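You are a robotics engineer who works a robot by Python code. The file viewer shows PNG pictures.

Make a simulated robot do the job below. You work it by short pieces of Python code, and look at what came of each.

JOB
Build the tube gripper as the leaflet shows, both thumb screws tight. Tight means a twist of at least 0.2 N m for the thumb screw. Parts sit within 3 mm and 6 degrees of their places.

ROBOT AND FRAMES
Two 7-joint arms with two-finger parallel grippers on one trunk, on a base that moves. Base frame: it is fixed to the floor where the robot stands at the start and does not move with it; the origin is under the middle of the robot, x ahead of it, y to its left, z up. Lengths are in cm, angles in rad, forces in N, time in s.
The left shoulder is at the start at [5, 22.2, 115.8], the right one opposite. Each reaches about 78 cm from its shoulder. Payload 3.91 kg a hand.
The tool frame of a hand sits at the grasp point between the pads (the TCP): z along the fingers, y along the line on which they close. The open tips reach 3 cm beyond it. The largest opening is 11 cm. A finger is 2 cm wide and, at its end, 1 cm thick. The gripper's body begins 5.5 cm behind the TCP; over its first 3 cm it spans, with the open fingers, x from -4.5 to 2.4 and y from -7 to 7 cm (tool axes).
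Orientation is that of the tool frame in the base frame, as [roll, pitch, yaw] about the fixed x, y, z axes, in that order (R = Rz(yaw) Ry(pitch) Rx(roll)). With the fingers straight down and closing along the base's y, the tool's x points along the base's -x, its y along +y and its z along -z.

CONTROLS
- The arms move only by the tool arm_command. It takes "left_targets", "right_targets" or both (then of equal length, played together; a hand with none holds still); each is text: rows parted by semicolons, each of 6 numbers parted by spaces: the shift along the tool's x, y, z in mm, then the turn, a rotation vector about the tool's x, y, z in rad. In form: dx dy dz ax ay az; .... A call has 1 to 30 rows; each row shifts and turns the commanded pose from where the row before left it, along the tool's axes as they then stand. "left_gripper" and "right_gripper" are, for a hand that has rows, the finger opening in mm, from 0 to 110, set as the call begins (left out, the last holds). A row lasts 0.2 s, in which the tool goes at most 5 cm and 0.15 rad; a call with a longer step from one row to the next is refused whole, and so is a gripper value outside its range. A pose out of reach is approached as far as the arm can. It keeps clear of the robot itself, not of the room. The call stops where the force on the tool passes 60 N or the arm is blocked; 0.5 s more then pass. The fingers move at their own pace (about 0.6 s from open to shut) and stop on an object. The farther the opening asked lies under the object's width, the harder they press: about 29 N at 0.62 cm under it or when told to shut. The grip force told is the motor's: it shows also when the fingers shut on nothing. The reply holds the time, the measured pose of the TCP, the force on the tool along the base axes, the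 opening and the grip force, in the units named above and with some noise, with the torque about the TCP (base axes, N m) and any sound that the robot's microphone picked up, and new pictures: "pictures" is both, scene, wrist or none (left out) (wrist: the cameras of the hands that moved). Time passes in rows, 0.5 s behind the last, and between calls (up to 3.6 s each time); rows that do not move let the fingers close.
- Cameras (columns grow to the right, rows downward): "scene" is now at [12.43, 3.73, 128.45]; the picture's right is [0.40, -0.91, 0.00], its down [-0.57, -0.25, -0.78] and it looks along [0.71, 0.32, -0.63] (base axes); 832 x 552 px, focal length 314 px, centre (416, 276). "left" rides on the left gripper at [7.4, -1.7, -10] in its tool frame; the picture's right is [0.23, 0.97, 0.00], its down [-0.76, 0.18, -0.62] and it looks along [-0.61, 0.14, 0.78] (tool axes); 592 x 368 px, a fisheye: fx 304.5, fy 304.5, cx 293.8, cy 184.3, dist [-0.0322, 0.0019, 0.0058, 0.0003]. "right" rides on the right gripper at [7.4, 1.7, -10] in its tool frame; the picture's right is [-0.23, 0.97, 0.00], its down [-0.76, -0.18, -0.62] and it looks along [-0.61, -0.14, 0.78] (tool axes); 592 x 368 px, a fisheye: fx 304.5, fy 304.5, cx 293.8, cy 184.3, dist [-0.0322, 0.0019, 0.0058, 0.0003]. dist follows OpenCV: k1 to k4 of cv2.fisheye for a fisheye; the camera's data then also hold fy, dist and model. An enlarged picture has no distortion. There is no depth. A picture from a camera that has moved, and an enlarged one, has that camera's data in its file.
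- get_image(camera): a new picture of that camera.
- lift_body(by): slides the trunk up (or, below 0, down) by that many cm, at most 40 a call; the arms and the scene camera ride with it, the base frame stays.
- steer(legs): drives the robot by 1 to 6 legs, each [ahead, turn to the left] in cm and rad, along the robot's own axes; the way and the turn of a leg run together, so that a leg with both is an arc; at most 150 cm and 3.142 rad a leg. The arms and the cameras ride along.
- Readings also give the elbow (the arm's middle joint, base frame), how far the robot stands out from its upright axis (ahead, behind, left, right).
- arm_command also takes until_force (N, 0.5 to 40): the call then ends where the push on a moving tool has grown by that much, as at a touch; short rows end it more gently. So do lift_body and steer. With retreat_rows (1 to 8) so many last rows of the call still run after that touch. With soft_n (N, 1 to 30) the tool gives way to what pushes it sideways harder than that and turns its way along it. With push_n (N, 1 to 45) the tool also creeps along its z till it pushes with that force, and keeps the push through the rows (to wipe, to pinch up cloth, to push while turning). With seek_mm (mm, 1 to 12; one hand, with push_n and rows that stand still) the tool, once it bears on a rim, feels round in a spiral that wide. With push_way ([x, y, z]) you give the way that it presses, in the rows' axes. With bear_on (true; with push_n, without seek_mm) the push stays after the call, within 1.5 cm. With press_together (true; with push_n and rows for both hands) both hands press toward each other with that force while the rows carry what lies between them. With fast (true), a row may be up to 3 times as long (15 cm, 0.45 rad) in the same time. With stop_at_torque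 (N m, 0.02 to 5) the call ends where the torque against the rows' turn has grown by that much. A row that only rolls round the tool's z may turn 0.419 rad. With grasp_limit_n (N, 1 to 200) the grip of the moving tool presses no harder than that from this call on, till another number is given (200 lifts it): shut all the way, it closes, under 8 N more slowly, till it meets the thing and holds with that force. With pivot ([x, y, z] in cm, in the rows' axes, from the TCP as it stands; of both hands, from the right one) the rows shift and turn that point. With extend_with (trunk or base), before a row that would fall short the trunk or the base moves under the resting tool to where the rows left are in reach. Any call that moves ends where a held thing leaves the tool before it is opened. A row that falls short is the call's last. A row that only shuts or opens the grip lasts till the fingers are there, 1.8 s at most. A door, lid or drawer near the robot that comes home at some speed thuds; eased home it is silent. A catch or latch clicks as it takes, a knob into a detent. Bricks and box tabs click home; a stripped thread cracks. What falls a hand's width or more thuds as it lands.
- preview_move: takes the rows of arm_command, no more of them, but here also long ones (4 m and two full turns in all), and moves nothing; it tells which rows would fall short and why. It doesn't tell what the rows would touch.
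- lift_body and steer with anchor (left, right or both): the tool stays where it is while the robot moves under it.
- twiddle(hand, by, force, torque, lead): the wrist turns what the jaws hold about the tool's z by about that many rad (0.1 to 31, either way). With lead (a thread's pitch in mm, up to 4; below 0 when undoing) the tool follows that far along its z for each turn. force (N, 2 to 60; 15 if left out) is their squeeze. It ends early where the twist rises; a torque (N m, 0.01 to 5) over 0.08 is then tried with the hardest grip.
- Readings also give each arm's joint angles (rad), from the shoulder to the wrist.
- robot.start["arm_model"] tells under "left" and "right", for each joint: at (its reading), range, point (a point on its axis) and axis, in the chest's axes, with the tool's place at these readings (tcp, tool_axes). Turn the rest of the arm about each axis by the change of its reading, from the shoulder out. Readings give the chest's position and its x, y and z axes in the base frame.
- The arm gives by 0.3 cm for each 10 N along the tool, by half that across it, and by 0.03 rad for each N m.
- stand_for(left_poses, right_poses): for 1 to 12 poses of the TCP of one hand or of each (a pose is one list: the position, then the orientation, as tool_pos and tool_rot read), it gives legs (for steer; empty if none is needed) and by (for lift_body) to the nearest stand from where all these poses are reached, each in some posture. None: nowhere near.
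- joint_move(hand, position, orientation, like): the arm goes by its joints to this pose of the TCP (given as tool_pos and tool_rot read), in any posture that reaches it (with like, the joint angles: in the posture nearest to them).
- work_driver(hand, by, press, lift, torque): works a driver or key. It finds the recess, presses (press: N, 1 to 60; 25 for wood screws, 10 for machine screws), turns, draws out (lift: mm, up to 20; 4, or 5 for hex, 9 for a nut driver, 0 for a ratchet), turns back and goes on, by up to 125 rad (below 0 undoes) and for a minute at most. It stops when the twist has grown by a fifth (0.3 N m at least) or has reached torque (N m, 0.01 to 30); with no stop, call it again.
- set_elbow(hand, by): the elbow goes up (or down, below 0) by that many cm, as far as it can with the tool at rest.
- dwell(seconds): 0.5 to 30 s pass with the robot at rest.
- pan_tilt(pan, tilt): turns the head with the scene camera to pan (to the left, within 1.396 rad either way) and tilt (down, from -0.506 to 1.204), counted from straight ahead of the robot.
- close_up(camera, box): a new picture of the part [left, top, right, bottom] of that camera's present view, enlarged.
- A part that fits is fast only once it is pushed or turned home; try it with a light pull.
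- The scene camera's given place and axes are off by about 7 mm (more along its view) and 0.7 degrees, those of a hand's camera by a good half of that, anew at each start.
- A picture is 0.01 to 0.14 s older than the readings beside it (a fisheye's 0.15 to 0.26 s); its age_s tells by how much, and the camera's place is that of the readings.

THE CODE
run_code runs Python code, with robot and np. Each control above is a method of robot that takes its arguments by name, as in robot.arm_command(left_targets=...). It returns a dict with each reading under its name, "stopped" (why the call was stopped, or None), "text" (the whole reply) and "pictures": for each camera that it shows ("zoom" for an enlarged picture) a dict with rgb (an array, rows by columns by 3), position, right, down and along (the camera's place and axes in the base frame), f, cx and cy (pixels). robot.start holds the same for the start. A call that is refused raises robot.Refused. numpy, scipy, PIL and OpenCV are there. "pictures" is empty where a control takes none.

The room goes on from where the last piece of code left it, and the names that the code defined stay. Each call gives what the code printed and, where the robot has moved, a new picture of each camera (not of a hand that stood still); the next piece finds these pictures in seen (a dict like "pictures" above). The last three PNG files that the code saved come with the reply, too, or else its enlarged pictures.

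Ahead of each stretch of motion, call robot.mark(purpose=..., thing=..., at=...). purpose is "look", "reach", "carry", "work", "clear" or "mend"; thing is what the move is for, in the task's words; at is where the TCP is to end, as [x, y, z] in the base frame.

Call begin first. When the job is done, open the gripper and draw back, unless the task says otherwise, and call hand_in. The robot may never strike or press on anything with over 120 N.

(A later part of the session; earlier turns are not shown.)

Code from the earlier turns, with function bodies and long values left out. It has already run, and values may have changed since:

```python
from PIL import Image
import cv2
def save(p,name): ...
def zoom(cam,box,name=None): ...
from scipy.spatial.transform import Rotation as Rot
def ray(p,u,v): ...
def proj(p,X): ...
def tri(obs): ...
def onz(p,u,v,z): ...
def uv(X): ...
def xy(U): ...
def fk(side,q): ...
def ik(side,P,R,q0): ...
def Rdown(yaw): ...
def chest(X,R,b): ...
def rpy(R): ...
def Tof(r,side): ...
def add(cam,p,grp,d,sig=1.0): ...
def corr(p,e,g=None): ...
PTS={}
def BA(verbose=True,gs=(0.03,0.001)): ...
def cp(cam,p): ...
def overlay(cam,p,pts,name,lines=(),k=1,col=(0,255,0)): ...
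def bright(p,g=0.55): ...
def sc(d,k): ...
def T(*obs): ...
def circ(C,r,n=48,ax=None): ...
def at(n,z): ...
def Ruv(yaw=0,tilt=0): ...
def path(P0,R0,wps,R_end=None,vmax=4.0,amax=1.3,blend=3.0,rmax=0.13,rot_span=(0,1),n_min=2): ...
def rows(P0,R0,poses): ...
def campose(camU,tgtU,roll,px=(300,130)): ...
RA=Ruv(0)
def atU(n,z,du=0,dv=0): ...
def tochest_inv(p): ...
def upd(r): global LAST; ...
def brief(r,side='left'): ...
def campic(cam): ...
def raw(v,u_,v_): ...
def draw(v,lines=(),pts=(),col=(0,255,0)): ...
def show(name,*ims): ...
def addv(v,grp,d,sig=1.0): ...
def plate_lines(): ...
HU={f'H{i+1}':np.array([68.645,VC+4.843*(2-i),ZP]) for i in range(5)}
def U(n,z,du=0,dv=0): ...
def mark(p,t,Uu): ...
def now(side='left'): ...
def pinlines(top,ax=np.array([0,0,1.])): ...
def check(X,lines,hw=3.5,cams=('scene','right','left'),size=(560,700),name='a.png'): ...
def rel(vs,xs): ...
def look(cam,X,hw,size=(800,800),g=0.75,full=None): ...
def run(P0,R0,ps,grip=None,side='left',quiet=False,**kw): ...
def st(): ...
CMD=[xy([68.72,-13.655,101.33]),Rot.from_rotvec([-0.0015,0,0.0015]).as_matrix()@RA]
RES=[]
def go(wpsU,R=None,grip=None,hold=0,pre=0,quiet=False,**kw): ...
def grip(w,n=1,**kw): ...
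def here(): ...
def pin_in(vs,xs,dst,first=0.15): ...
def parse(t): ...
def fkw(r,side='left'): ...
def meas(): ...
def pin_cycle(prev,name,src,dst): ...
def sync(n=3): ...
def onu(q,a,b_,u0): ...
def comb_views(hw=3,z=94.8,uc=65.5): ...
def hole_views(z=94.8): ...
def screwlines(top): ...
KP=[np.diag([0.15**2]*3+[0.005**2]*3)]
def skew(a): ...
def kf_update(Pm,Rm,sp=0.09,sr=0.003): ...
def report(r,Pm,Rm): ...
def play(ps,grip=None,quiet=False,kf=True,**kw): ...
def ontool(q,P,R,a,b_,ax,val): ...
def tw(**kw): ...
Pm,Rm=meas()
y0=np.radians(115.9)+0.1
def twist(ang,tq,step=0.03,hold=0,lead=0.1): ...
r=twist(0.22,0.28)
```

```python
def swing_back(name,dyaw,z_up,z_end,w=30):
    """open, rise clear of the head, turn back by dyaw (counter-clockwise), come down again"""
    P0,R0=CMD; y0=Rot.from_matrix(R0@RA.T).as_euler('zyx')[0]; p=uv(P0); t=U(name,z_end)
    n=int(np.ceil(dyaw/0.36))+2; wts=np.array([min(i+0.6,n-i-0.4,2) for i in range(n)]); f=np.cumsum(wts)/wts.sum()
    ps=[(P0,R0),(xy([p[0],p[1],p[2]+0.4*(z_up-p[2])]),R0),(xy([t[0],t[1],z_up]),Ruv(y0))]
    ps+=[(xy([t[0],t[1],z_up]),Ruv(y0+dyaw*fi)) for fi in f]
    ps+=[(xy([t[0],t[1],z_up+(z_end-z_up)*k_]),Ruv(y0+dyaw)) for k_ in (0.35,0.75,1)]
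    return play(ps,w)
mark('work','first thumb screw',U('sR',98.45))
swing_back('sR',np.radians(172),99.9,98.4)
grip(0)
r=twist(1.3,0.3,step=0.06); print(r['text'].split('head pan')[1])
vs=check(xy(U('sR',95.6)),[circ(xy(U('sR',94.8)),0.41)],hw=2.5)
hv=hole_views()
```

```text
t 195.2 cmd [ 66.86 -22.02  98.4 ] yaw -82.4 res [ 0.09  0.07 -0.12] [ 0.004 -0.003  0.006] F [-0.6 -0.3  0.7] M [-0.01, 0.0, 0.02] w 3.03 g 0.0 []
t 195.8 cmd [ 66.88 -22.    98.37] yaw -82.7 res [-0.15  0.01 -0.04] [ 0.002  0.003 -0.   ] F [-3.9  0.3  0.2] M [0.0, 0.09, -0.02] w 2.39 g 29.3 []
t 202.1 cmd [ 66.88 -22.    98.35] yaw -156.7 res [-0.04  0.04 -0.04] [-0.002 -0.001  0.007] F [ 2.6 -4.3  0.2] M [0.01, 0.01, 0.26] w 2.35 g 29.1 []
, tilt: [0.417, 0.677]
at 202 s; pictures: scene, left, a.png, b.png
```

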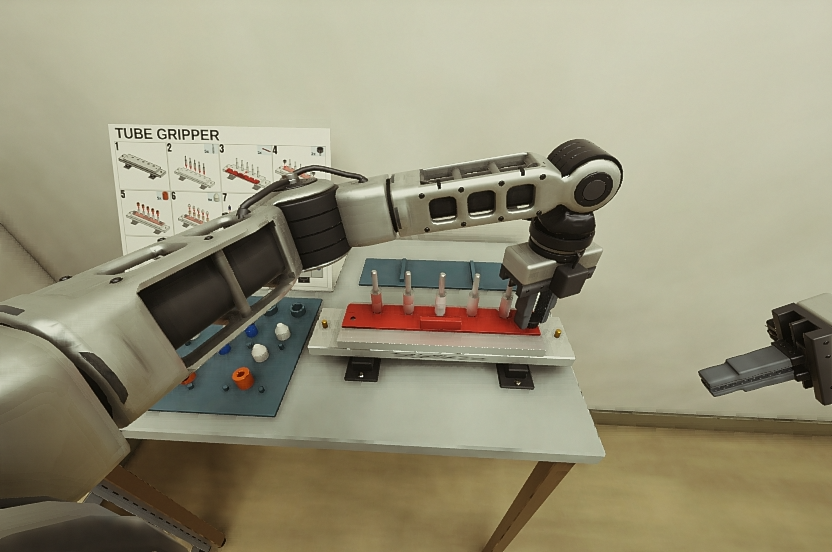

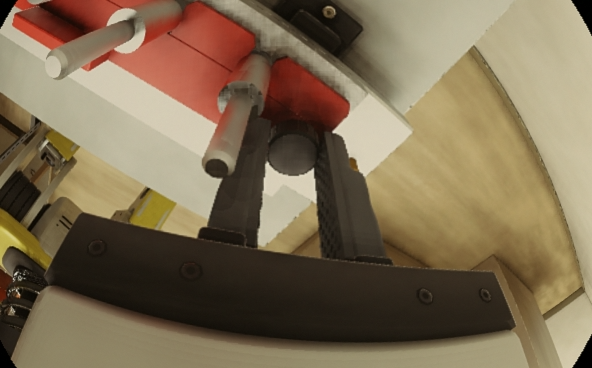

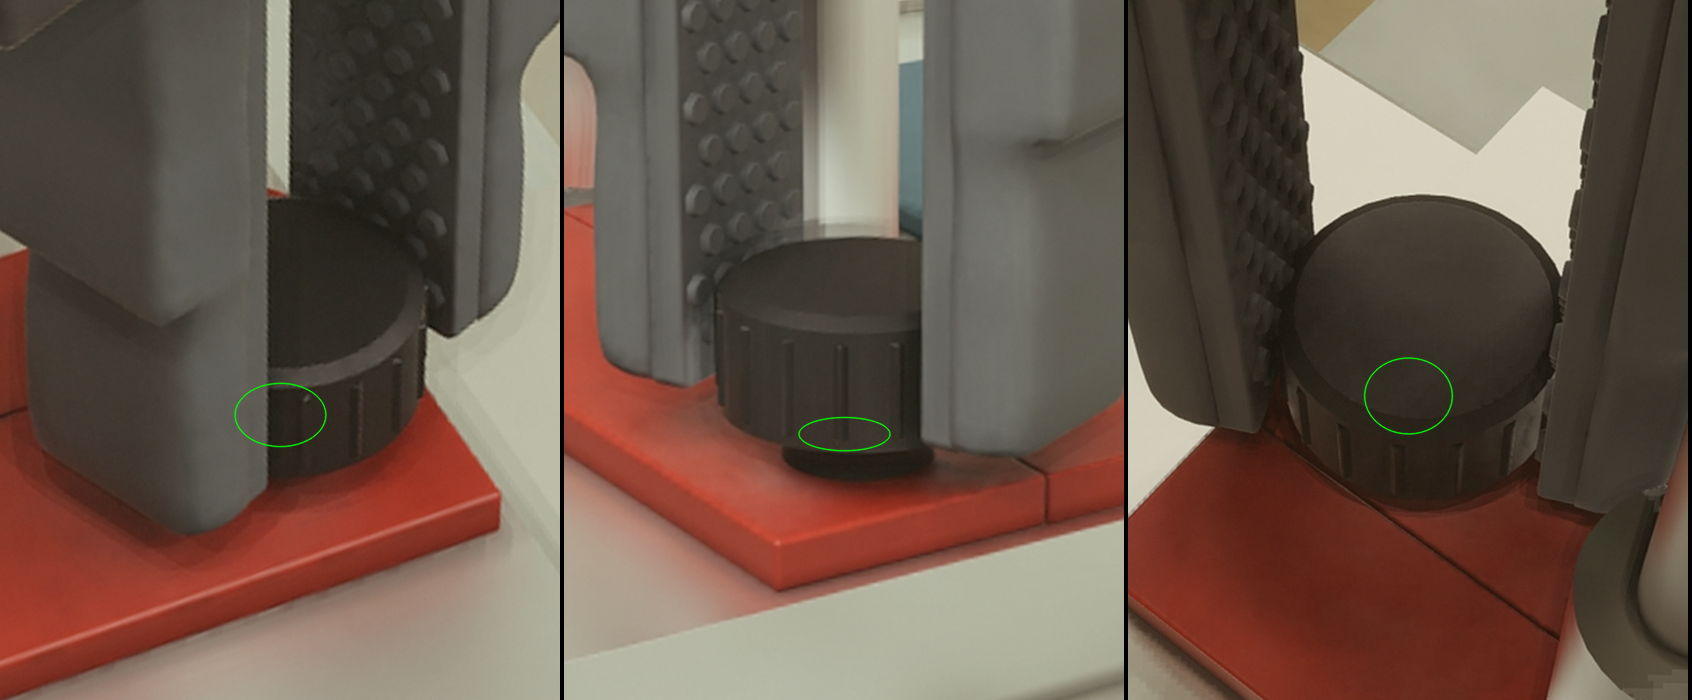

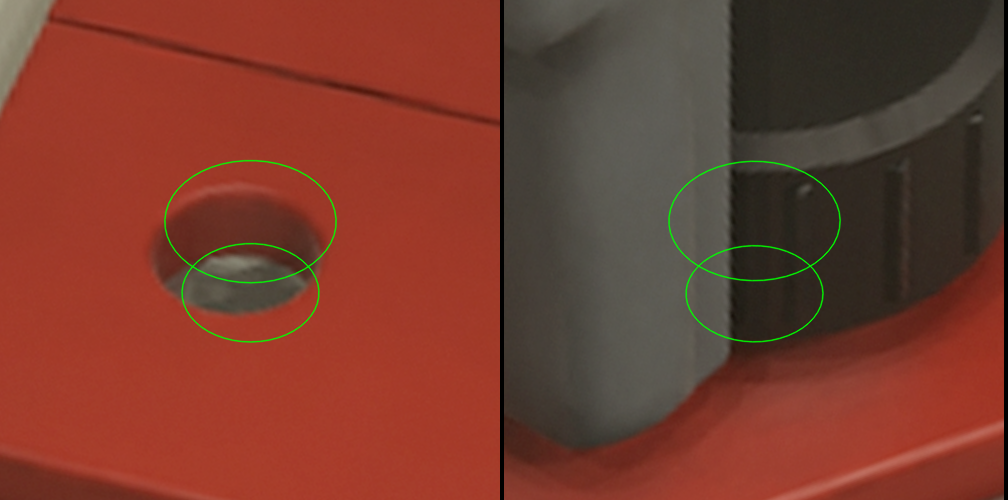

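```python
r=twist(0.33,0.12,step=0.08,hold=2); print(r['text'])
```

```text
t 204.7 cmd [ 66.88 -22.    98.34] yaw -175.8 res [ 0.05  0.01 -0.01] [-0.001 -0.006  0.003] F [ 3.4 -2.1  0.2] M [0.07, 0.0, 0.13] w 2.36 g 29.2 []
time_s: 204.7
left_tool_pos: [69.32, -12.79, 98.34]
left_tool_rot: [3.141, -0.007, 0.206]
left_contact_force: [3.6, -1.6, 0.2]
left_mean force: [3.49, -2.11, -0.18]
left_wrist_torque: [0.07, 0.0, 0.13]
left_grip_width: 2.36
left_gripper_force: 29.2
left_joint angles: [1.422, 0.182, -1.351, 1.353, 1.377, -1.723, -1.567]
left_elbow: [61.36, 14.68, 113.33]
right_tool_pos: [61.55, -33.93, 98.77]
right_tool_rot: [2.22, -0.127, -3.062]
right_contact_force: [-0.5, 0.0, 0.5]
right_mean force: [-0.27, -0.28, 0.05]
right_wrist_torque: [-0.01, -0.05, -0.02]
right_grip_width: 0.62
right_gripper_force: 0.0
right_joint angles: [1.157, 0.883, -1.14, 1.306, -0.92, 1.62, -2.985]
right_elbow: [35.41, -51.05, 109.95]
left joints allow a turn about the tool's z of: [1.396, -4.712]
trunk travel left (down, up): [-41.3, 7.0]
robot x, y, heading: [22.2, -2.78, -0.226]
stands out: [56.7, 29.3, 32.2, 50.8]
chest position: [22.2, -2.63, 117.23]
chest axes: [[0.974, -0.2265, -0.0005], [0.2265, 0.974, 0.0002], [0.0004, -0.0003, 1.0]]
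head pan, tilt: [0.417, 0.677]
at 205 s; pictures: scene, left
```

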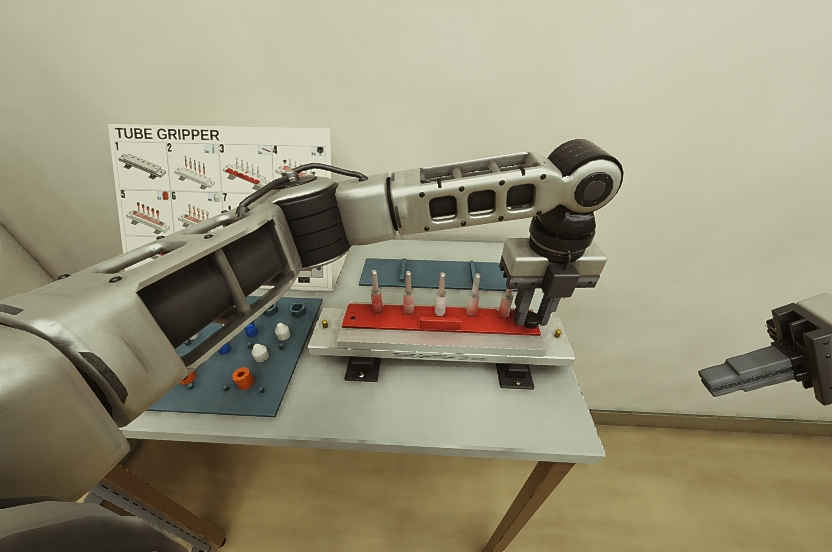

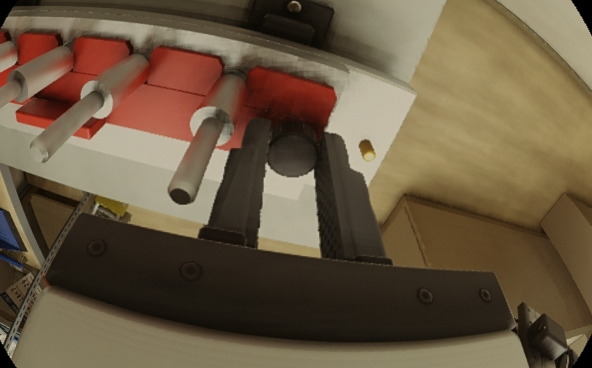

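```python
old=vs
vs=[look(c,xy(U('sR',95.6)),2.5,(560,700)) for c in ('scene','right','left')]
def enh(v,y0,y1): 
    a=v['rgb'][y0:y1].astype(float); return np.clip((a/110.)**1.0*255,0,255).astype(np.uint8)
def gridx(im):
    im=im.copy()
    for x in range(0,im.shape[1],50): cv2.line(im,(x,0),(x,8),(0,255,0),1)
    return im
Image.fromarray(np.vstack([np.hstack([gridx(enh(v,200,540)) for v in old]),np.hstack([gridx(enh(v,200,540)) for v in vs])])).save('a.png')
```

```text
at 205 s; pictures: a.png
```

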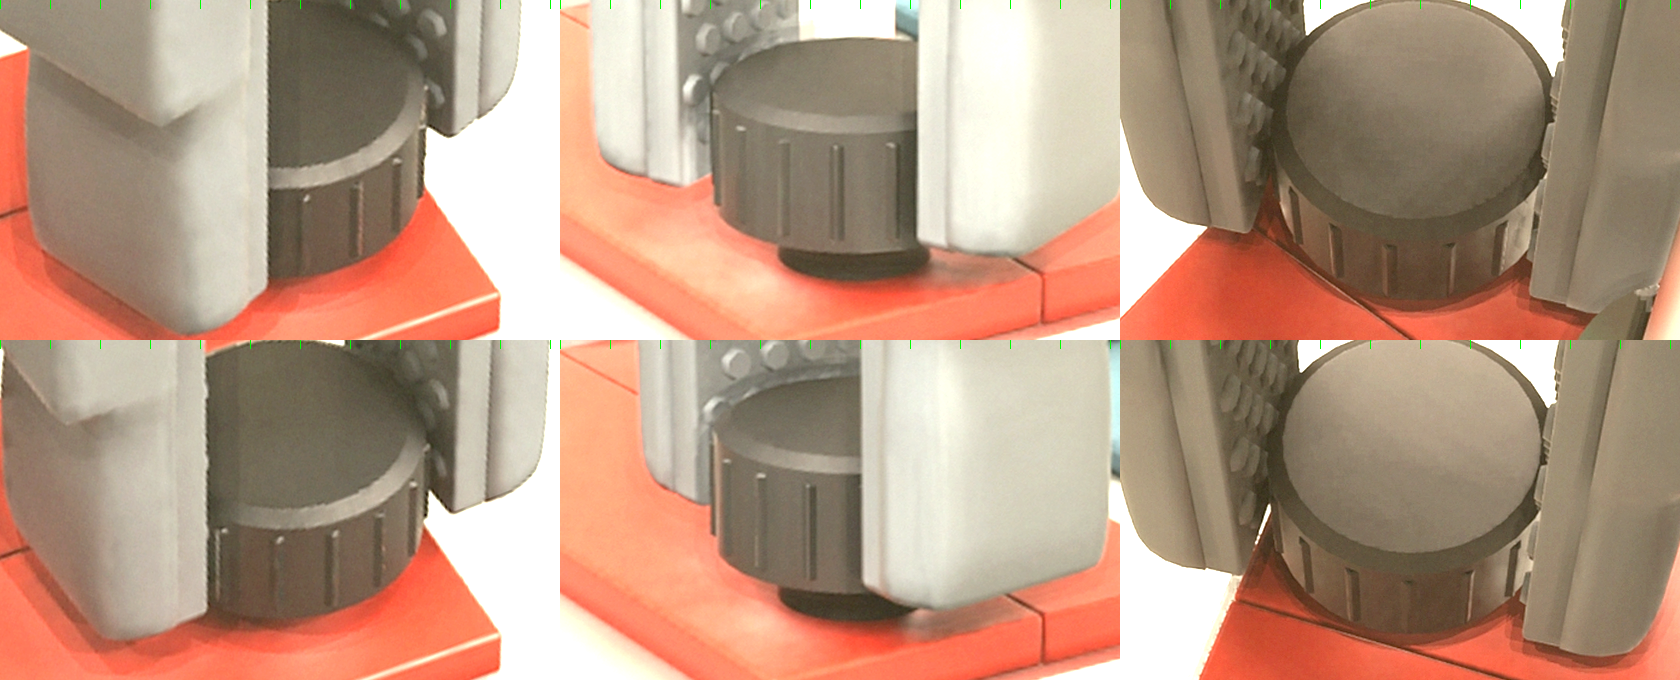

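```python
def yaw_of(R): return Rot.from_matrix(R@RA.T).as_euler('zyx')[0]
def back(name,dyaw,z,w=31,du=0,dv=0):
    P0,R0=CMD; y0=yaw_of(R0); t=xy(U(name,z,du,dv))
    n=int(np.ceil(dyaw/0.36))+1; wts=np.array([min(i+0.6,n-i-0.4,2) for i in range(n)]); f=np.cumsum(wts)/wts.sum()
    return play([(P0,R0)]+[(P0+(t-P0)*fi,Ruv(y0+dyaw*fi)) for fi in f],w)
def ribs(name):
    v=look('right',xy(U(name,95.6)),2.5,(560,700)); s=look('scene',xy(U(name,95.6)),2.5,(560,700))
    return np.hstack([gridx(enh(s,150,540)),gridx(enh(v,150,540))])
mark('work','first thumb screw',U('sR',98.3))
back('sR',np.radians(88),98.3)
i0=ribs('sR')
r=tw(by=0.8,force=60,torque=0.3,lead=1.0); print(r['text'].split('head pan')[1], r['stopped'])
i1=ribs('sR'); Image.fromarray(np.vstack([i0,i1])).save('a.png')
```

```text
t 206.9 cmd [ 66.86 -22.02  98.3 ] yaw -87.9 res [-0.06  0.18 -0.03] [ 0.003 -0.003  0.002] F [-0.5 -0.   0. ] M [-0.01, -0.01, 0.04] w 3.14 g 0.1 []
t 216.9 cmd [ 66.84 -21.97  98.35] yaw -90.8 res [-0.07  0.07  0.  ] [ 0.002 -0.001 -0.   ] F [0.2 0.2 0.1] M [0.03, 0.01, -0.01] w 3.75 g 0.1 ['fingers rolled: 0.017', 'strokes: 2', 'stopped: the twist at the wrist rose to the torque asked for']
, tilt: [0.417, 0.677]
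fingers rolled: 0.017
strokes: 2
stopped: the twist at the wrist rose to the torque asked for the twist at the wrist rose to the torque asked for
at 217 s; pictures: scene, left, a.png
```

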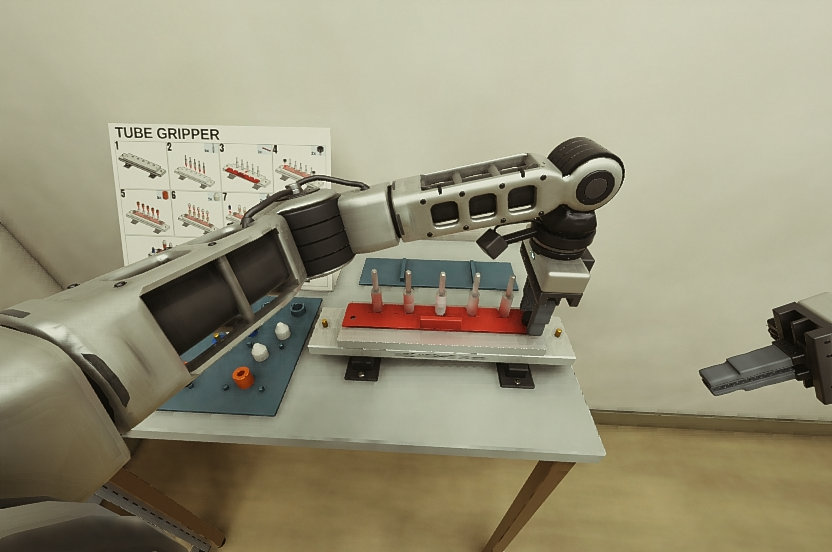

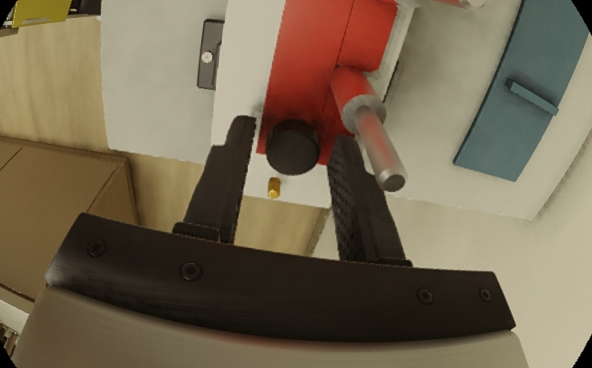

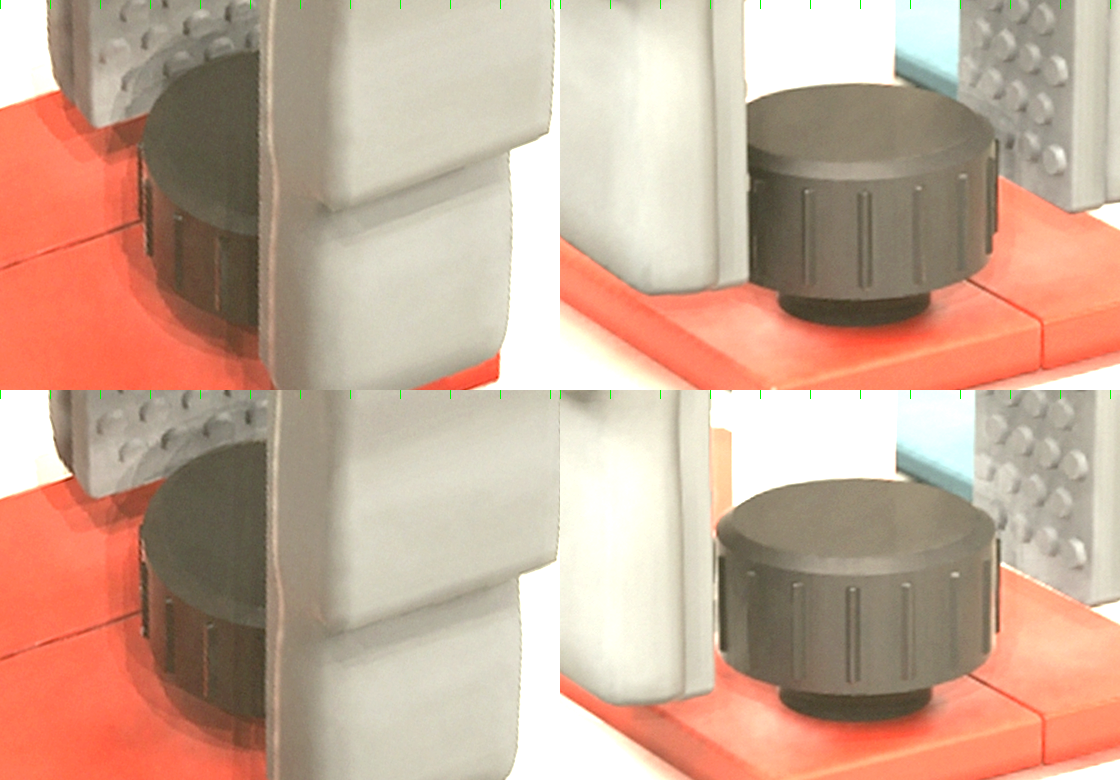

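```python
p=here(); RL=Ruv(np.radians(-18))
mark('reach','second thumb screw',U('T1',93.85))
go([[p[0],p[1],107.2],[65,0,107.5],U('T1',104),U('T1',98.5)],R=RL,grip=37,blend=[2.5,6,4],vmax=4.6,amax=0.6,rot_span=(0.2,0.85),hold=1)
vT=look('left',PTS['T1']-[0,0,1],3.5,(700,700)); vT2=look('scene',PTS['T1']-[0,0,1],3.5,(700,700))
show('a.png',draw(vT,screwlines(PTS['T1'])),draw(vT2,screwlines(PTS['T1'])))
hv=hole_views(); print(LAST['left_joint angles'])
```

```text
t 222.4 cmd [65.14 47.99 98.5 ] yaw -18.0 res [-0.17 -0.02 -0.01] [-0.    -0.001 -0.   ] F [-0.1 -0.1  0.1] M [-0.02, 0.02, 0.01] w 3.75 g 0.1 []
[1.468, 1.923, -1.482, 1.464, 1.607, -1.566, -0.41]
at 222 s; pictures: scene, left, a.png, b.png
```

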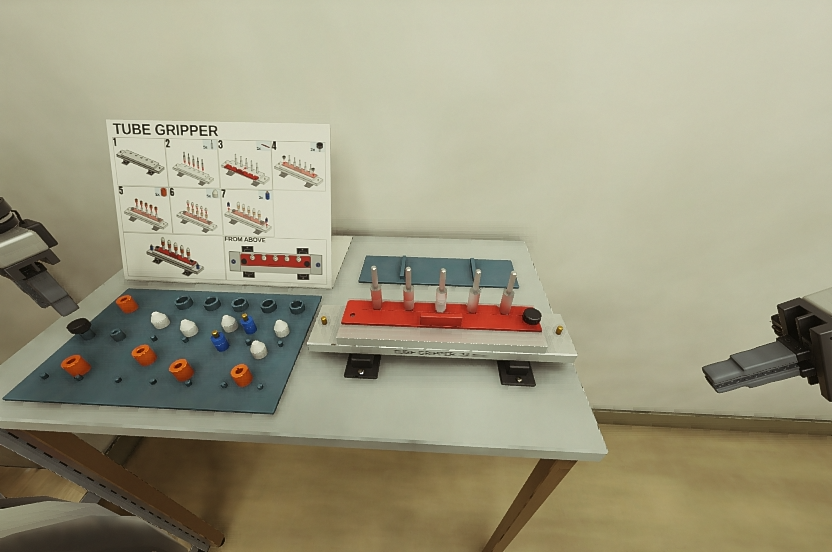

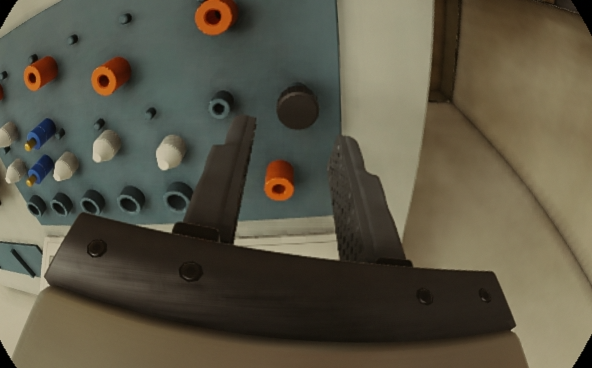

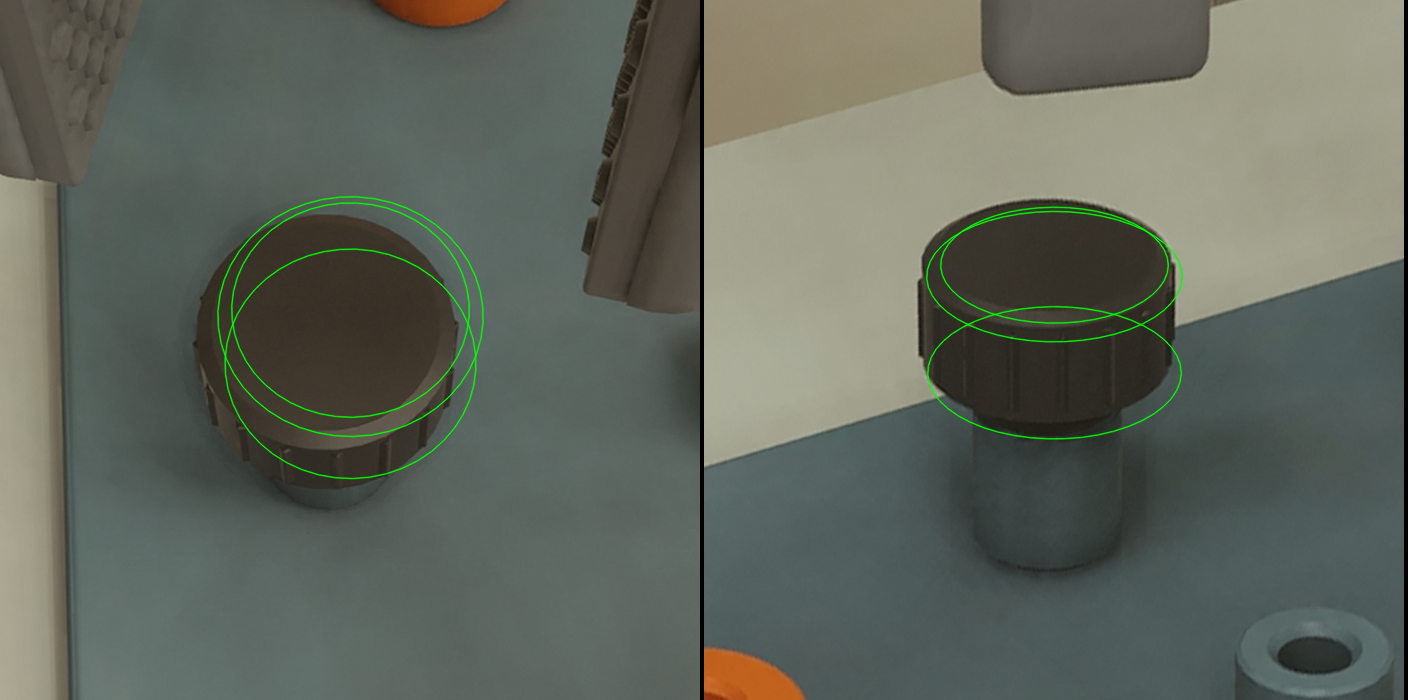

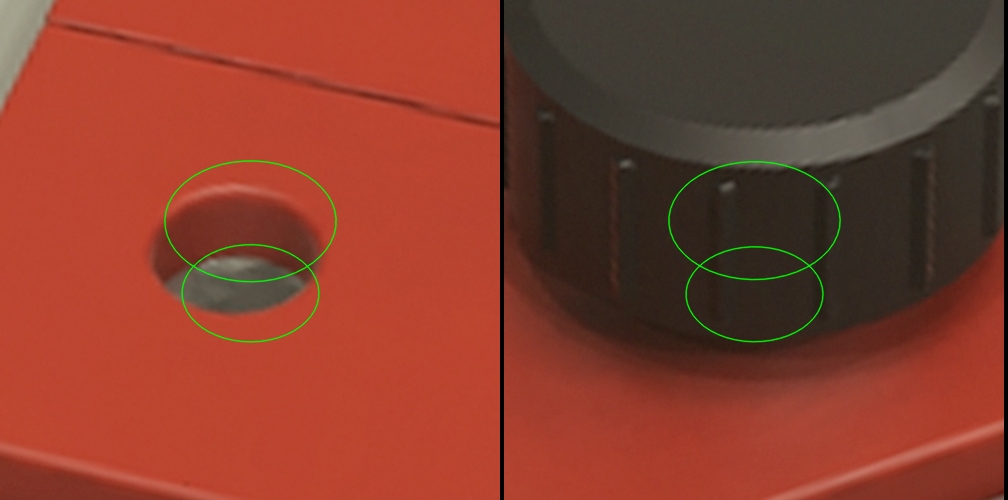

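```python
def fixv(v):
    Pn,Rn=now(); Pm,Rm=meas(); Pe=0.6*Pm+0.4*CMD[0]; w=dict(v); dR=Rm@Rn.T
    w['position']=Pe+dR@(v['position']-Pn)
    for k_ in ('right','down','along'): w[k_]=dR@v[k_]
    return w
X,e=tri([(fixv(vT),326,326),(vT2,343,257)]); print(uv(X),uv(PTS['T1']),e)
# pictures of the sleeves and cones from here, for later
vO=[fixv(look('left',PTS[n]-[0,0,1],2.2,(420,420))) for n in ('O1','O2','O3','W1')]; sO=[look('scene',PTS[n]-[0,0,1],2.2,(420,420)) for n in ('O1','O2','O3','W1')]
Image.fromarray(np.vstack([np.hstack([draw(v,[],[PTS[n]]) for v,n in zip(V,('O1','O2','O3','W1'))]) for V in (vO,sO)])).save('c.png')
TG=0.7*uv(X)+0.3*uv(PTS['T1']); TG[2]=93.8; print(TG)
mark('reach','second thumb screw',TG)
go([[*TG[:2],97],TG],R=RL,vmax=1.3,amax=0.4,blend=0.6)
grip(0); G=here(); assert 2.3<LAST['left_grip_width']<2.7
s_=U('sL',100.1,-0.07)
mark('carry','second thumb screw into the left hole',U('sL',98.7))
go([[G[0],G[1],101],[s_[0],s_[1],102.5],s_],R=RL,blend=[3,2.2],vmax=4.0,amax=0.5,hold=1)
vs=check(xy(U('sL',95.6)),[circ(xy(U('sL',94.8)),0.41),circ(xy(HU['sL']),0.33)],hw=2)
```

```text
[65.091 48.22  91.894] [65.139 47.99  91.973] [0.1, 0.1]
[65.106 48.151 93.8  ]
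t 224.0 cmd [65.11 48.15 93.8 ] yaw -18.0 res [-0.08 -0.03  0.13] [-0.001 -0.001 -0.001] F [ 0.5 -0.4  0. ] M [0.02, -0.01, -0.01] w 3.75 g 0.0 []
t 224.5 cmd [65.07 48.14 93.86] yaw -18.1 res [0.06 0.03 0.11] [-0.001 -0.    -0.003] F [0.6 0.5 0.1] M [0.0, -0.01, 0.02] w 2.35 g 28.9 []
t 229.2 cmd [ 66.79   4.4  100.1 ] yaw -18.1 res [0.01 0.04 0.08] [-0.001 -0.002 -0.001] F [-0.3 -0.3 -0.4] M [0.01, 0.0, -0.01] w 2.35 g 29.2 []
at 229 s; pictures: scene, left, c.png, a.png
```

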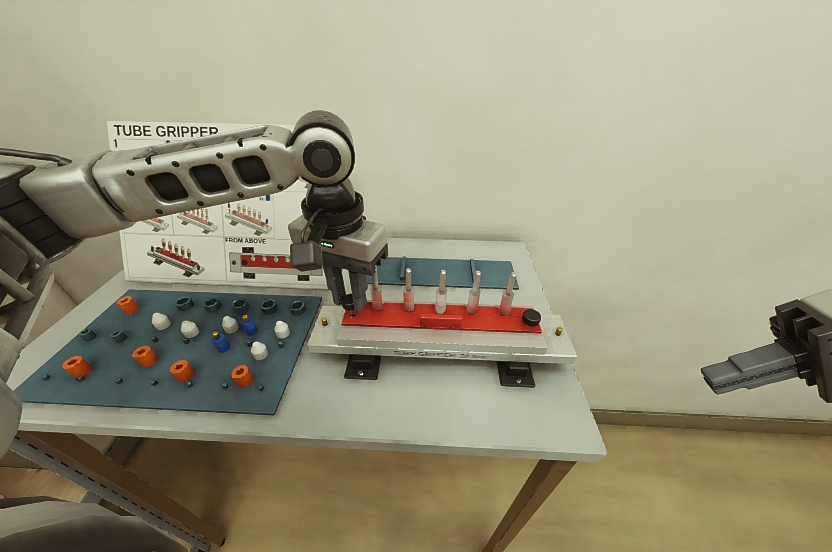

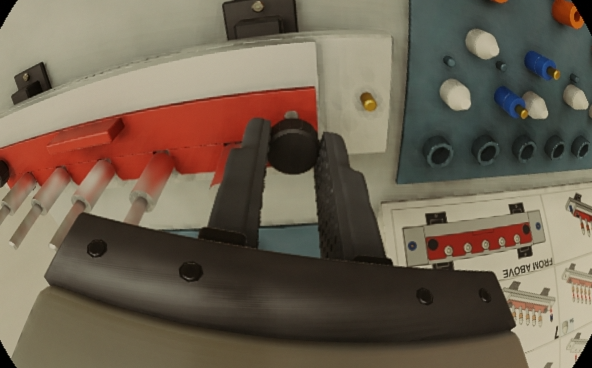

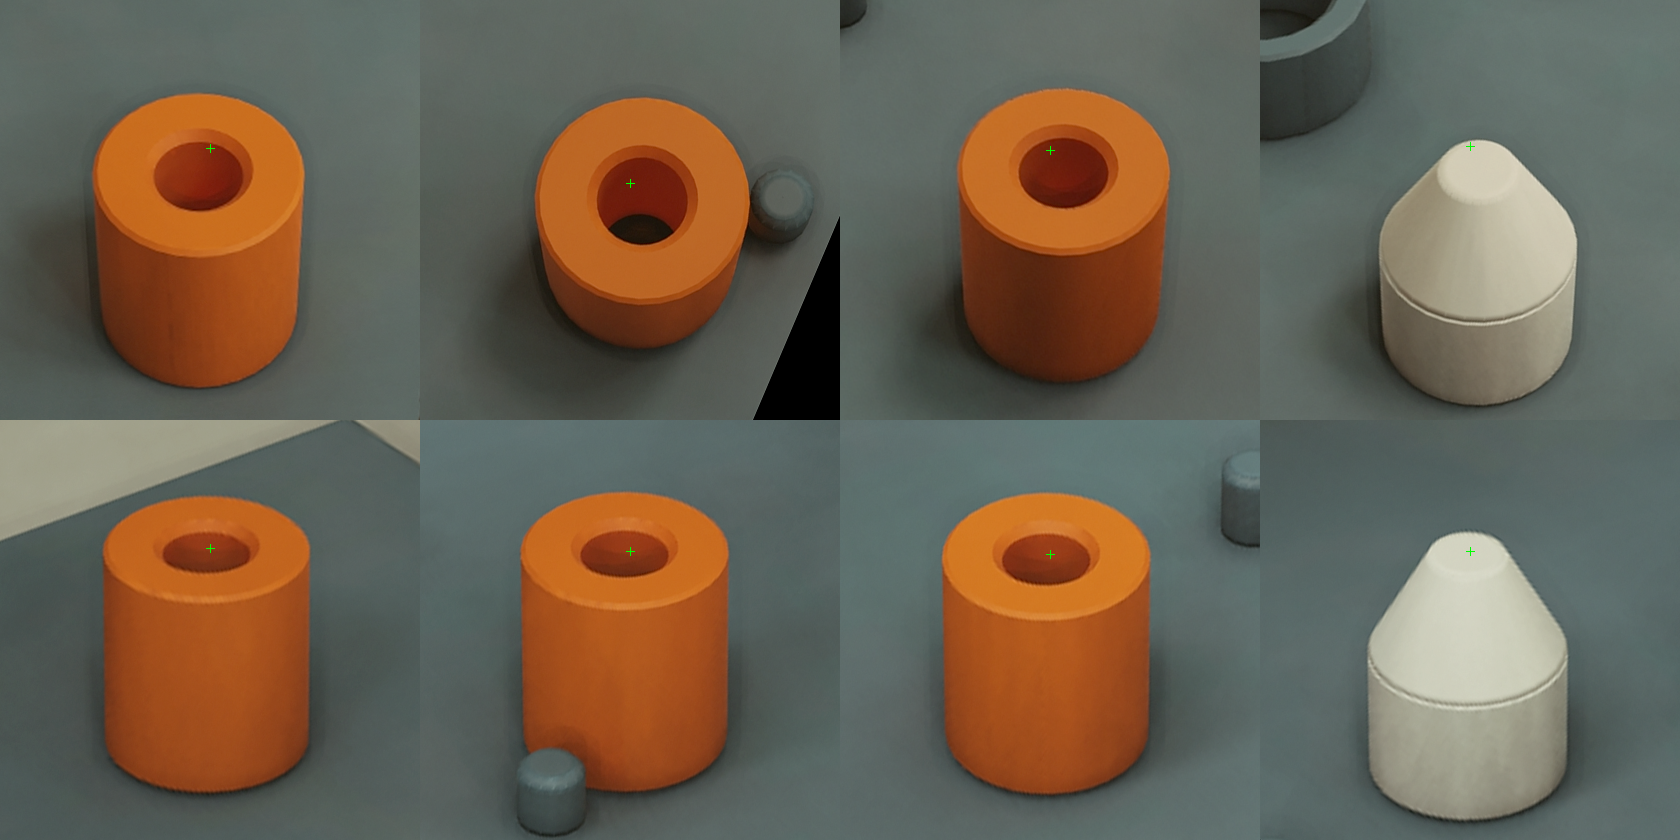

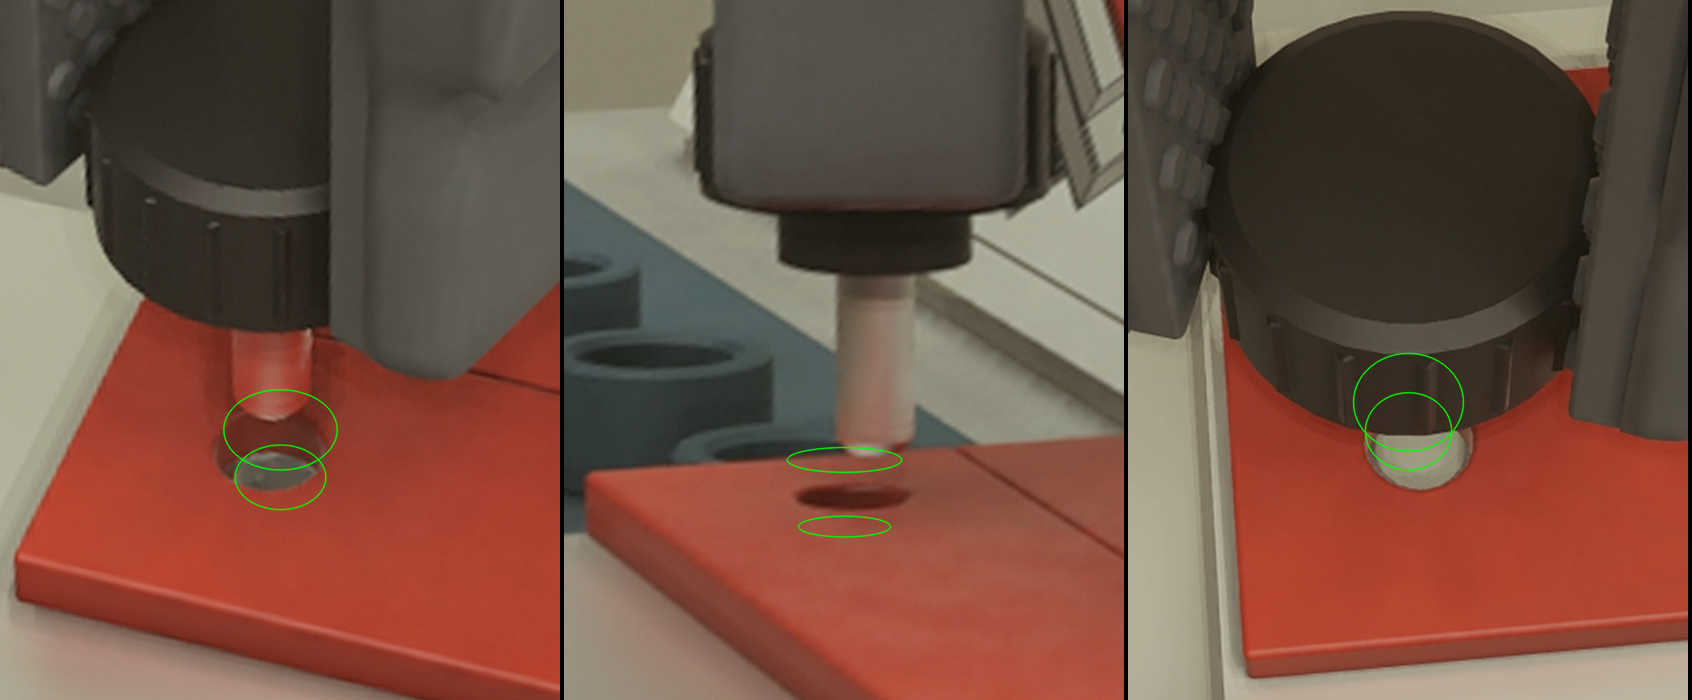

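```python
d=rel(vs,[(272,270),(875,853),None]); print(d); d=d-np.array([0.12,0.0])
p=here(); t=p[:2]-d
go([[*t,p[2]-0.1],[*t,98.2]],R=RL,vmax=0.25,amax=0.15,blend=0.03,until_force=3.5)
vs=check(xy(U('sL',95.6)),[circ(xy(U('sL',94.8)),0.41)],hw=2)
```

```text
[0.179 0.045]
t 231.3 cmd [66.73  4.36 98.85] yaw -18.0 res [0.02 0.02 0.  ] [-0.001 -0.002 -0.   ] F [-0.9 -0.8 -0.9] M [0.0, -0.01, -0.03] w 2.35 g 28.4 ['stopped in row 8 (left hand): the force on the tool changed by as much']
at 231 s; pictures: scene, left, a.png
```

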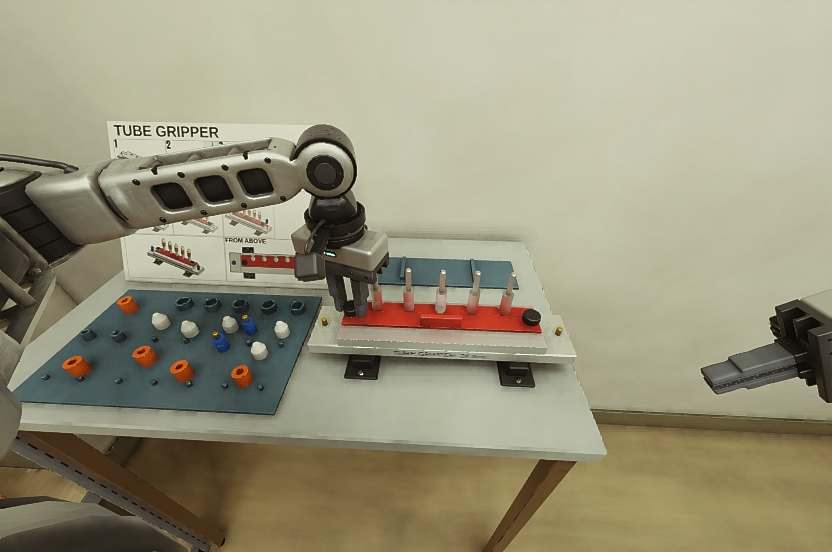

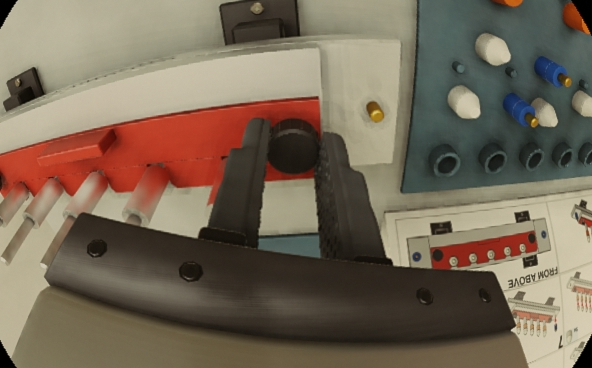

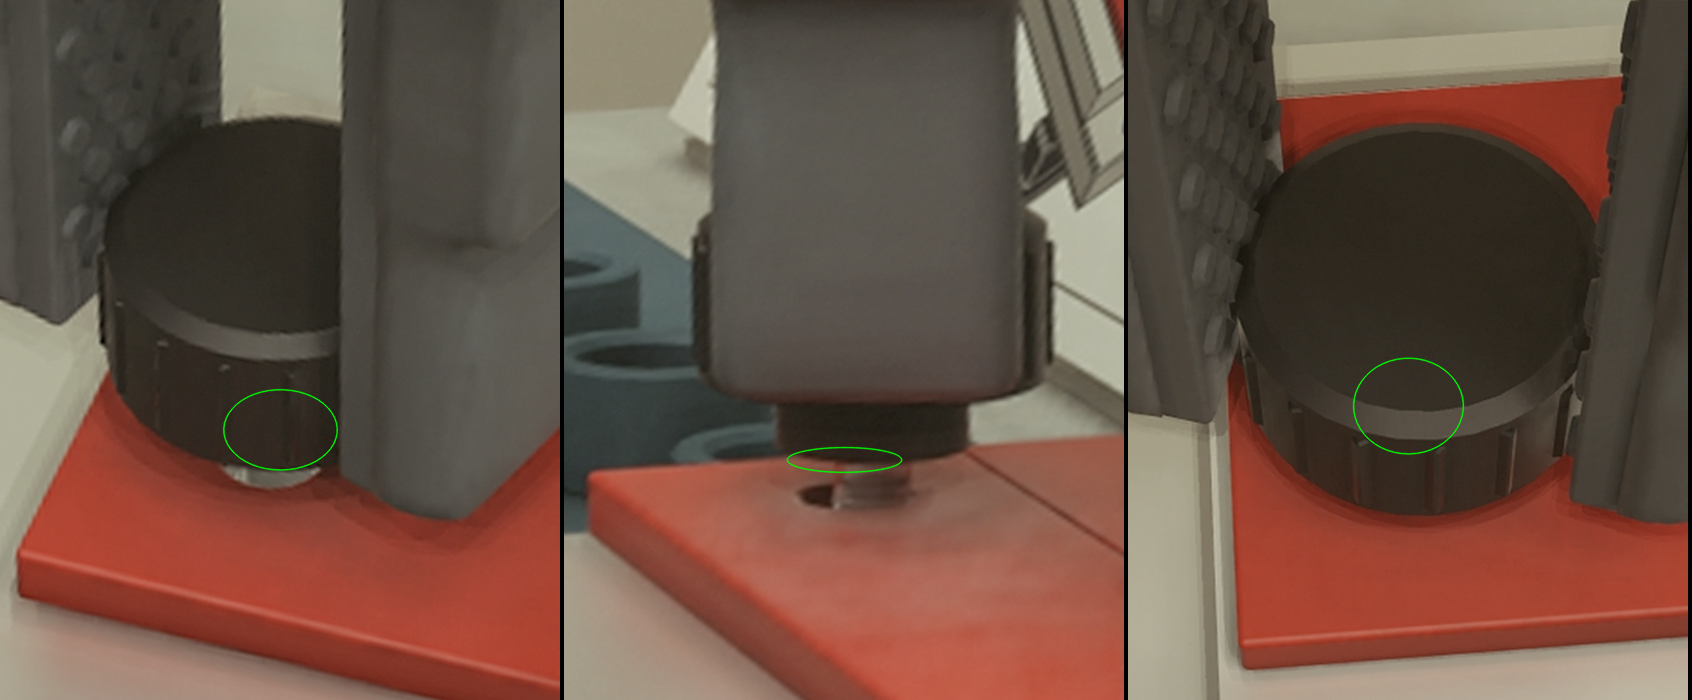

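```python
YA,YB=np.radians(-16),np.radians(-112)
def sweep(y1,t,w,pre=1,**kw):
    P0,R0=CMD; y0=yaw_of(R0); d=y1-y0
    n=int(np.ceil(abs(d)/0.38))+1; wts=np.array([min(i+0.7,n-i-0.3,1.5) for i in range(n)]); f=np.cumsum(wts)/wts.sum()
    return play([(P0,R0)]*pre+[(P0+(t-P0)*fi,Ruv(y0+d*fi)) for fi in f],w,**kw)
mark('work','second thumb screw',U('sL',98.4))
z=here()[2]; CEN=np.array([66.82,4.38]); turned=0
def stroke(first=False):
    global z,turned
    if not first: sweep(YA,xy([*CEN,z]),31,kf=False)
    z-=0.027+(0.03 if first else 0)
    r=sweep(YB,xy([*CEN,z]),0,pre=0 if first else 1,kf=False); turned+=YA-YB
    return r['left_wrist_torque'][2]
i0=ribs('sL')
stroke(True)
for i in range(3):
    if stroke()>0.12: break
i1=ribs('sL'); Image.fromarray(np.vstack([i0,i1])).save('a.png')
```

```text
t 232.8 cmd [66.82  4.38 98.79] yaw -112.1 res [-0.08  0.14 -0.01] [-0.002  0.001 -0.003] F [-2.6 -2.4  2.9] M [0.02, 0.0, 0.02] w 2.35 g 28.8 []
t 234.9 cmd [66.82  4.38 98.79] yaw -15.9 res [-0.07  0.05 -0.05] [ 0.003 -0.002  0.001] F [-0.2  0.2 -0.7] M [-0.02, 0.04, -0.04] w 3.13 g 0.0 []
t 237.5 cmd [66.82  4.38 98.77] yaw -111.8 res [ 0.01  0.09 -0.02] [-0.002 -0.001  0.003] F [-0.6 -1.2 -2.1] M [-0.03, -0.04, -0.02] w 2.32 g 29.4 []
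t 240.2 cmd [66.82  4.38 98.77] yaw -15.9 res [ 0.07  0.16 -0.07] [0.001 0.001 0.002] F [-0.4 -0.2  0.1] M [-0.04, 0.0, -0.03] w 3.12 g 0.1 []
t 242.2 cmd [66.82  4.38 98.74] yaw -111.9 res [-0.03  0.02 -0.04] [-0.001  0.002  0.001] F [-0.9 -0.4 -0.1] M [0.0, -0.04, 0.02] w 2.37 g 28.6 []
t 244.3 cmd [66.82  4.38 98.74] yaw -15.7 res [ 0.05  0.01 -0.06] [ 0.001 -0.002  0.005] F [-0.1  0.2  0.3] M [0.03, -0.01, -0.01] w 3.13 g 0.1 []
t 246.4 cmd [66.82  4.38 98.71] yaw -112.2 res [-0.05 -0.01 -0.11] [-0.003  0.001 -0.003] F [-2.2 -0.1  0.1] M [-0.03, 0.04, 0.05] w 2.38 g 28.2 []
at 246 s; pictures: scene, left, a.png
```

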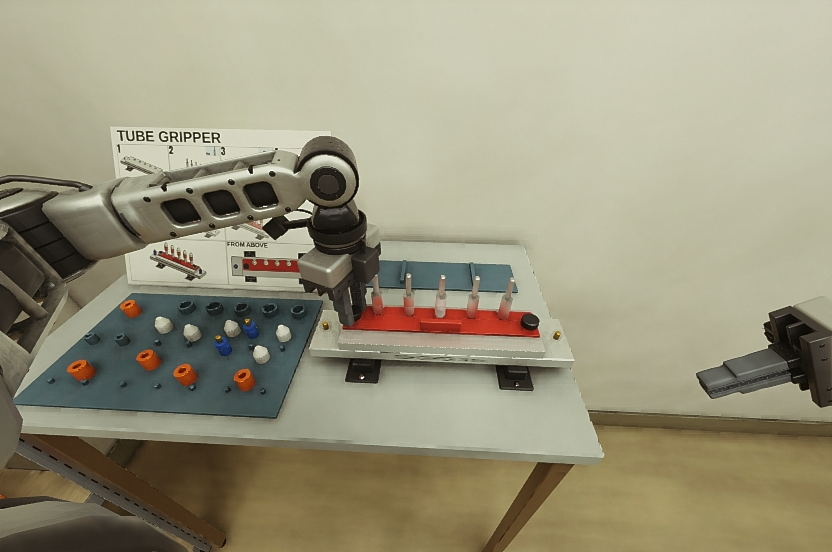

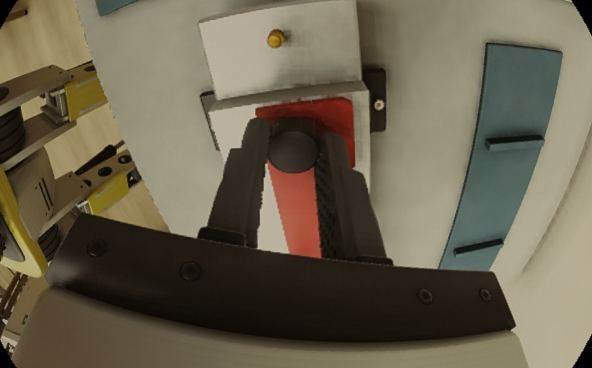

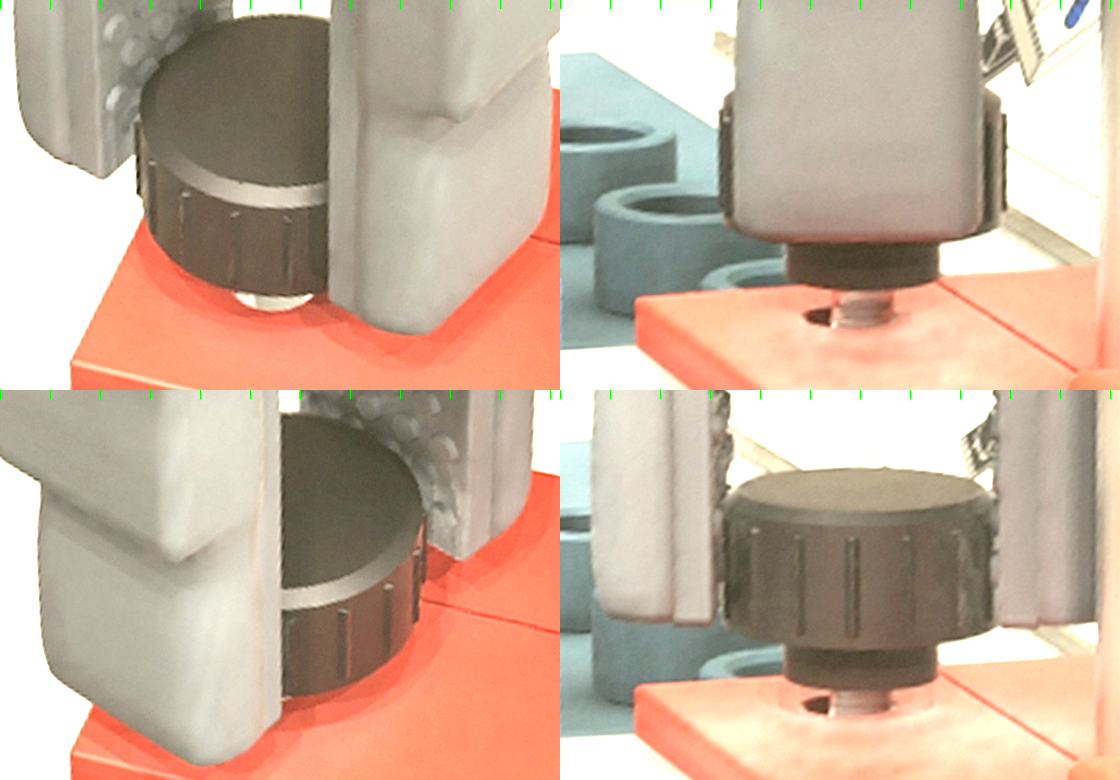

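```python
z-=0.08
import io,contextlib
for i in range(14):
    with contextlib.redirect_stdout(io.StringIO()): tq=stroke()
    print(i,tq,LAST['left_contact_force'],LAST['left_grip_width'],LAST['stopped'],RES[-1][1].round(2))
    if tq>0.11 or LAST['stopped']: break
i2=ribs('sL'); Image.fromarray(np.vstack([i1,i2])).save('a.png'); print(turned,LAST['left_elbow'])
```

```text
0 0.02 [-2.5, -2.4, 0.5] 2.35 None [-0.06 -0.09 -0.1 ]
1 0.01 [0.6, -2.0, 0.1] 2.32 None [-0.02  0.01 -0.22]
2 0.03 [0.5, -0.4, 2.5] 2.35 None [-0.05 -0.03 -0.21]
3 0.05 [-1.9, -3.9, 0.1] 2.39 None [-0.07 -0.03 -0.09]
4 0.04 [-0.8, -0.2, -0.7] 2.33 None [-0.09 -0.06 -0.07]
5 0.02 [-2.0, 3.1, 0.6] 2.37 None [-0.02  0.12 -0.12]
6 -0.01 [-3.8, -0.6, 1.9] 2.36 None [-0.02  0.1  -0.11]
7 0.01 [1.1, -3.1, 2.6] 2.36 None [ 0.02 -0.03 -0.09]
8 0.06 [-2.3, 1.3, -1.5] 2.32 None [-0.03  0.06 -0.24]
9 0.0 [-1.2, 4.9, 2.4] 2.33 None [-0.05  0.06 -0.19]
10 0.14 [-4.1, 2.6, 0.7] 2.39 None [ 0.01  0.07 -0.16]
25.13274122871834 [53.03, 38.69, 113.11]
at 293 s; pictures: scene, left, a.png
```

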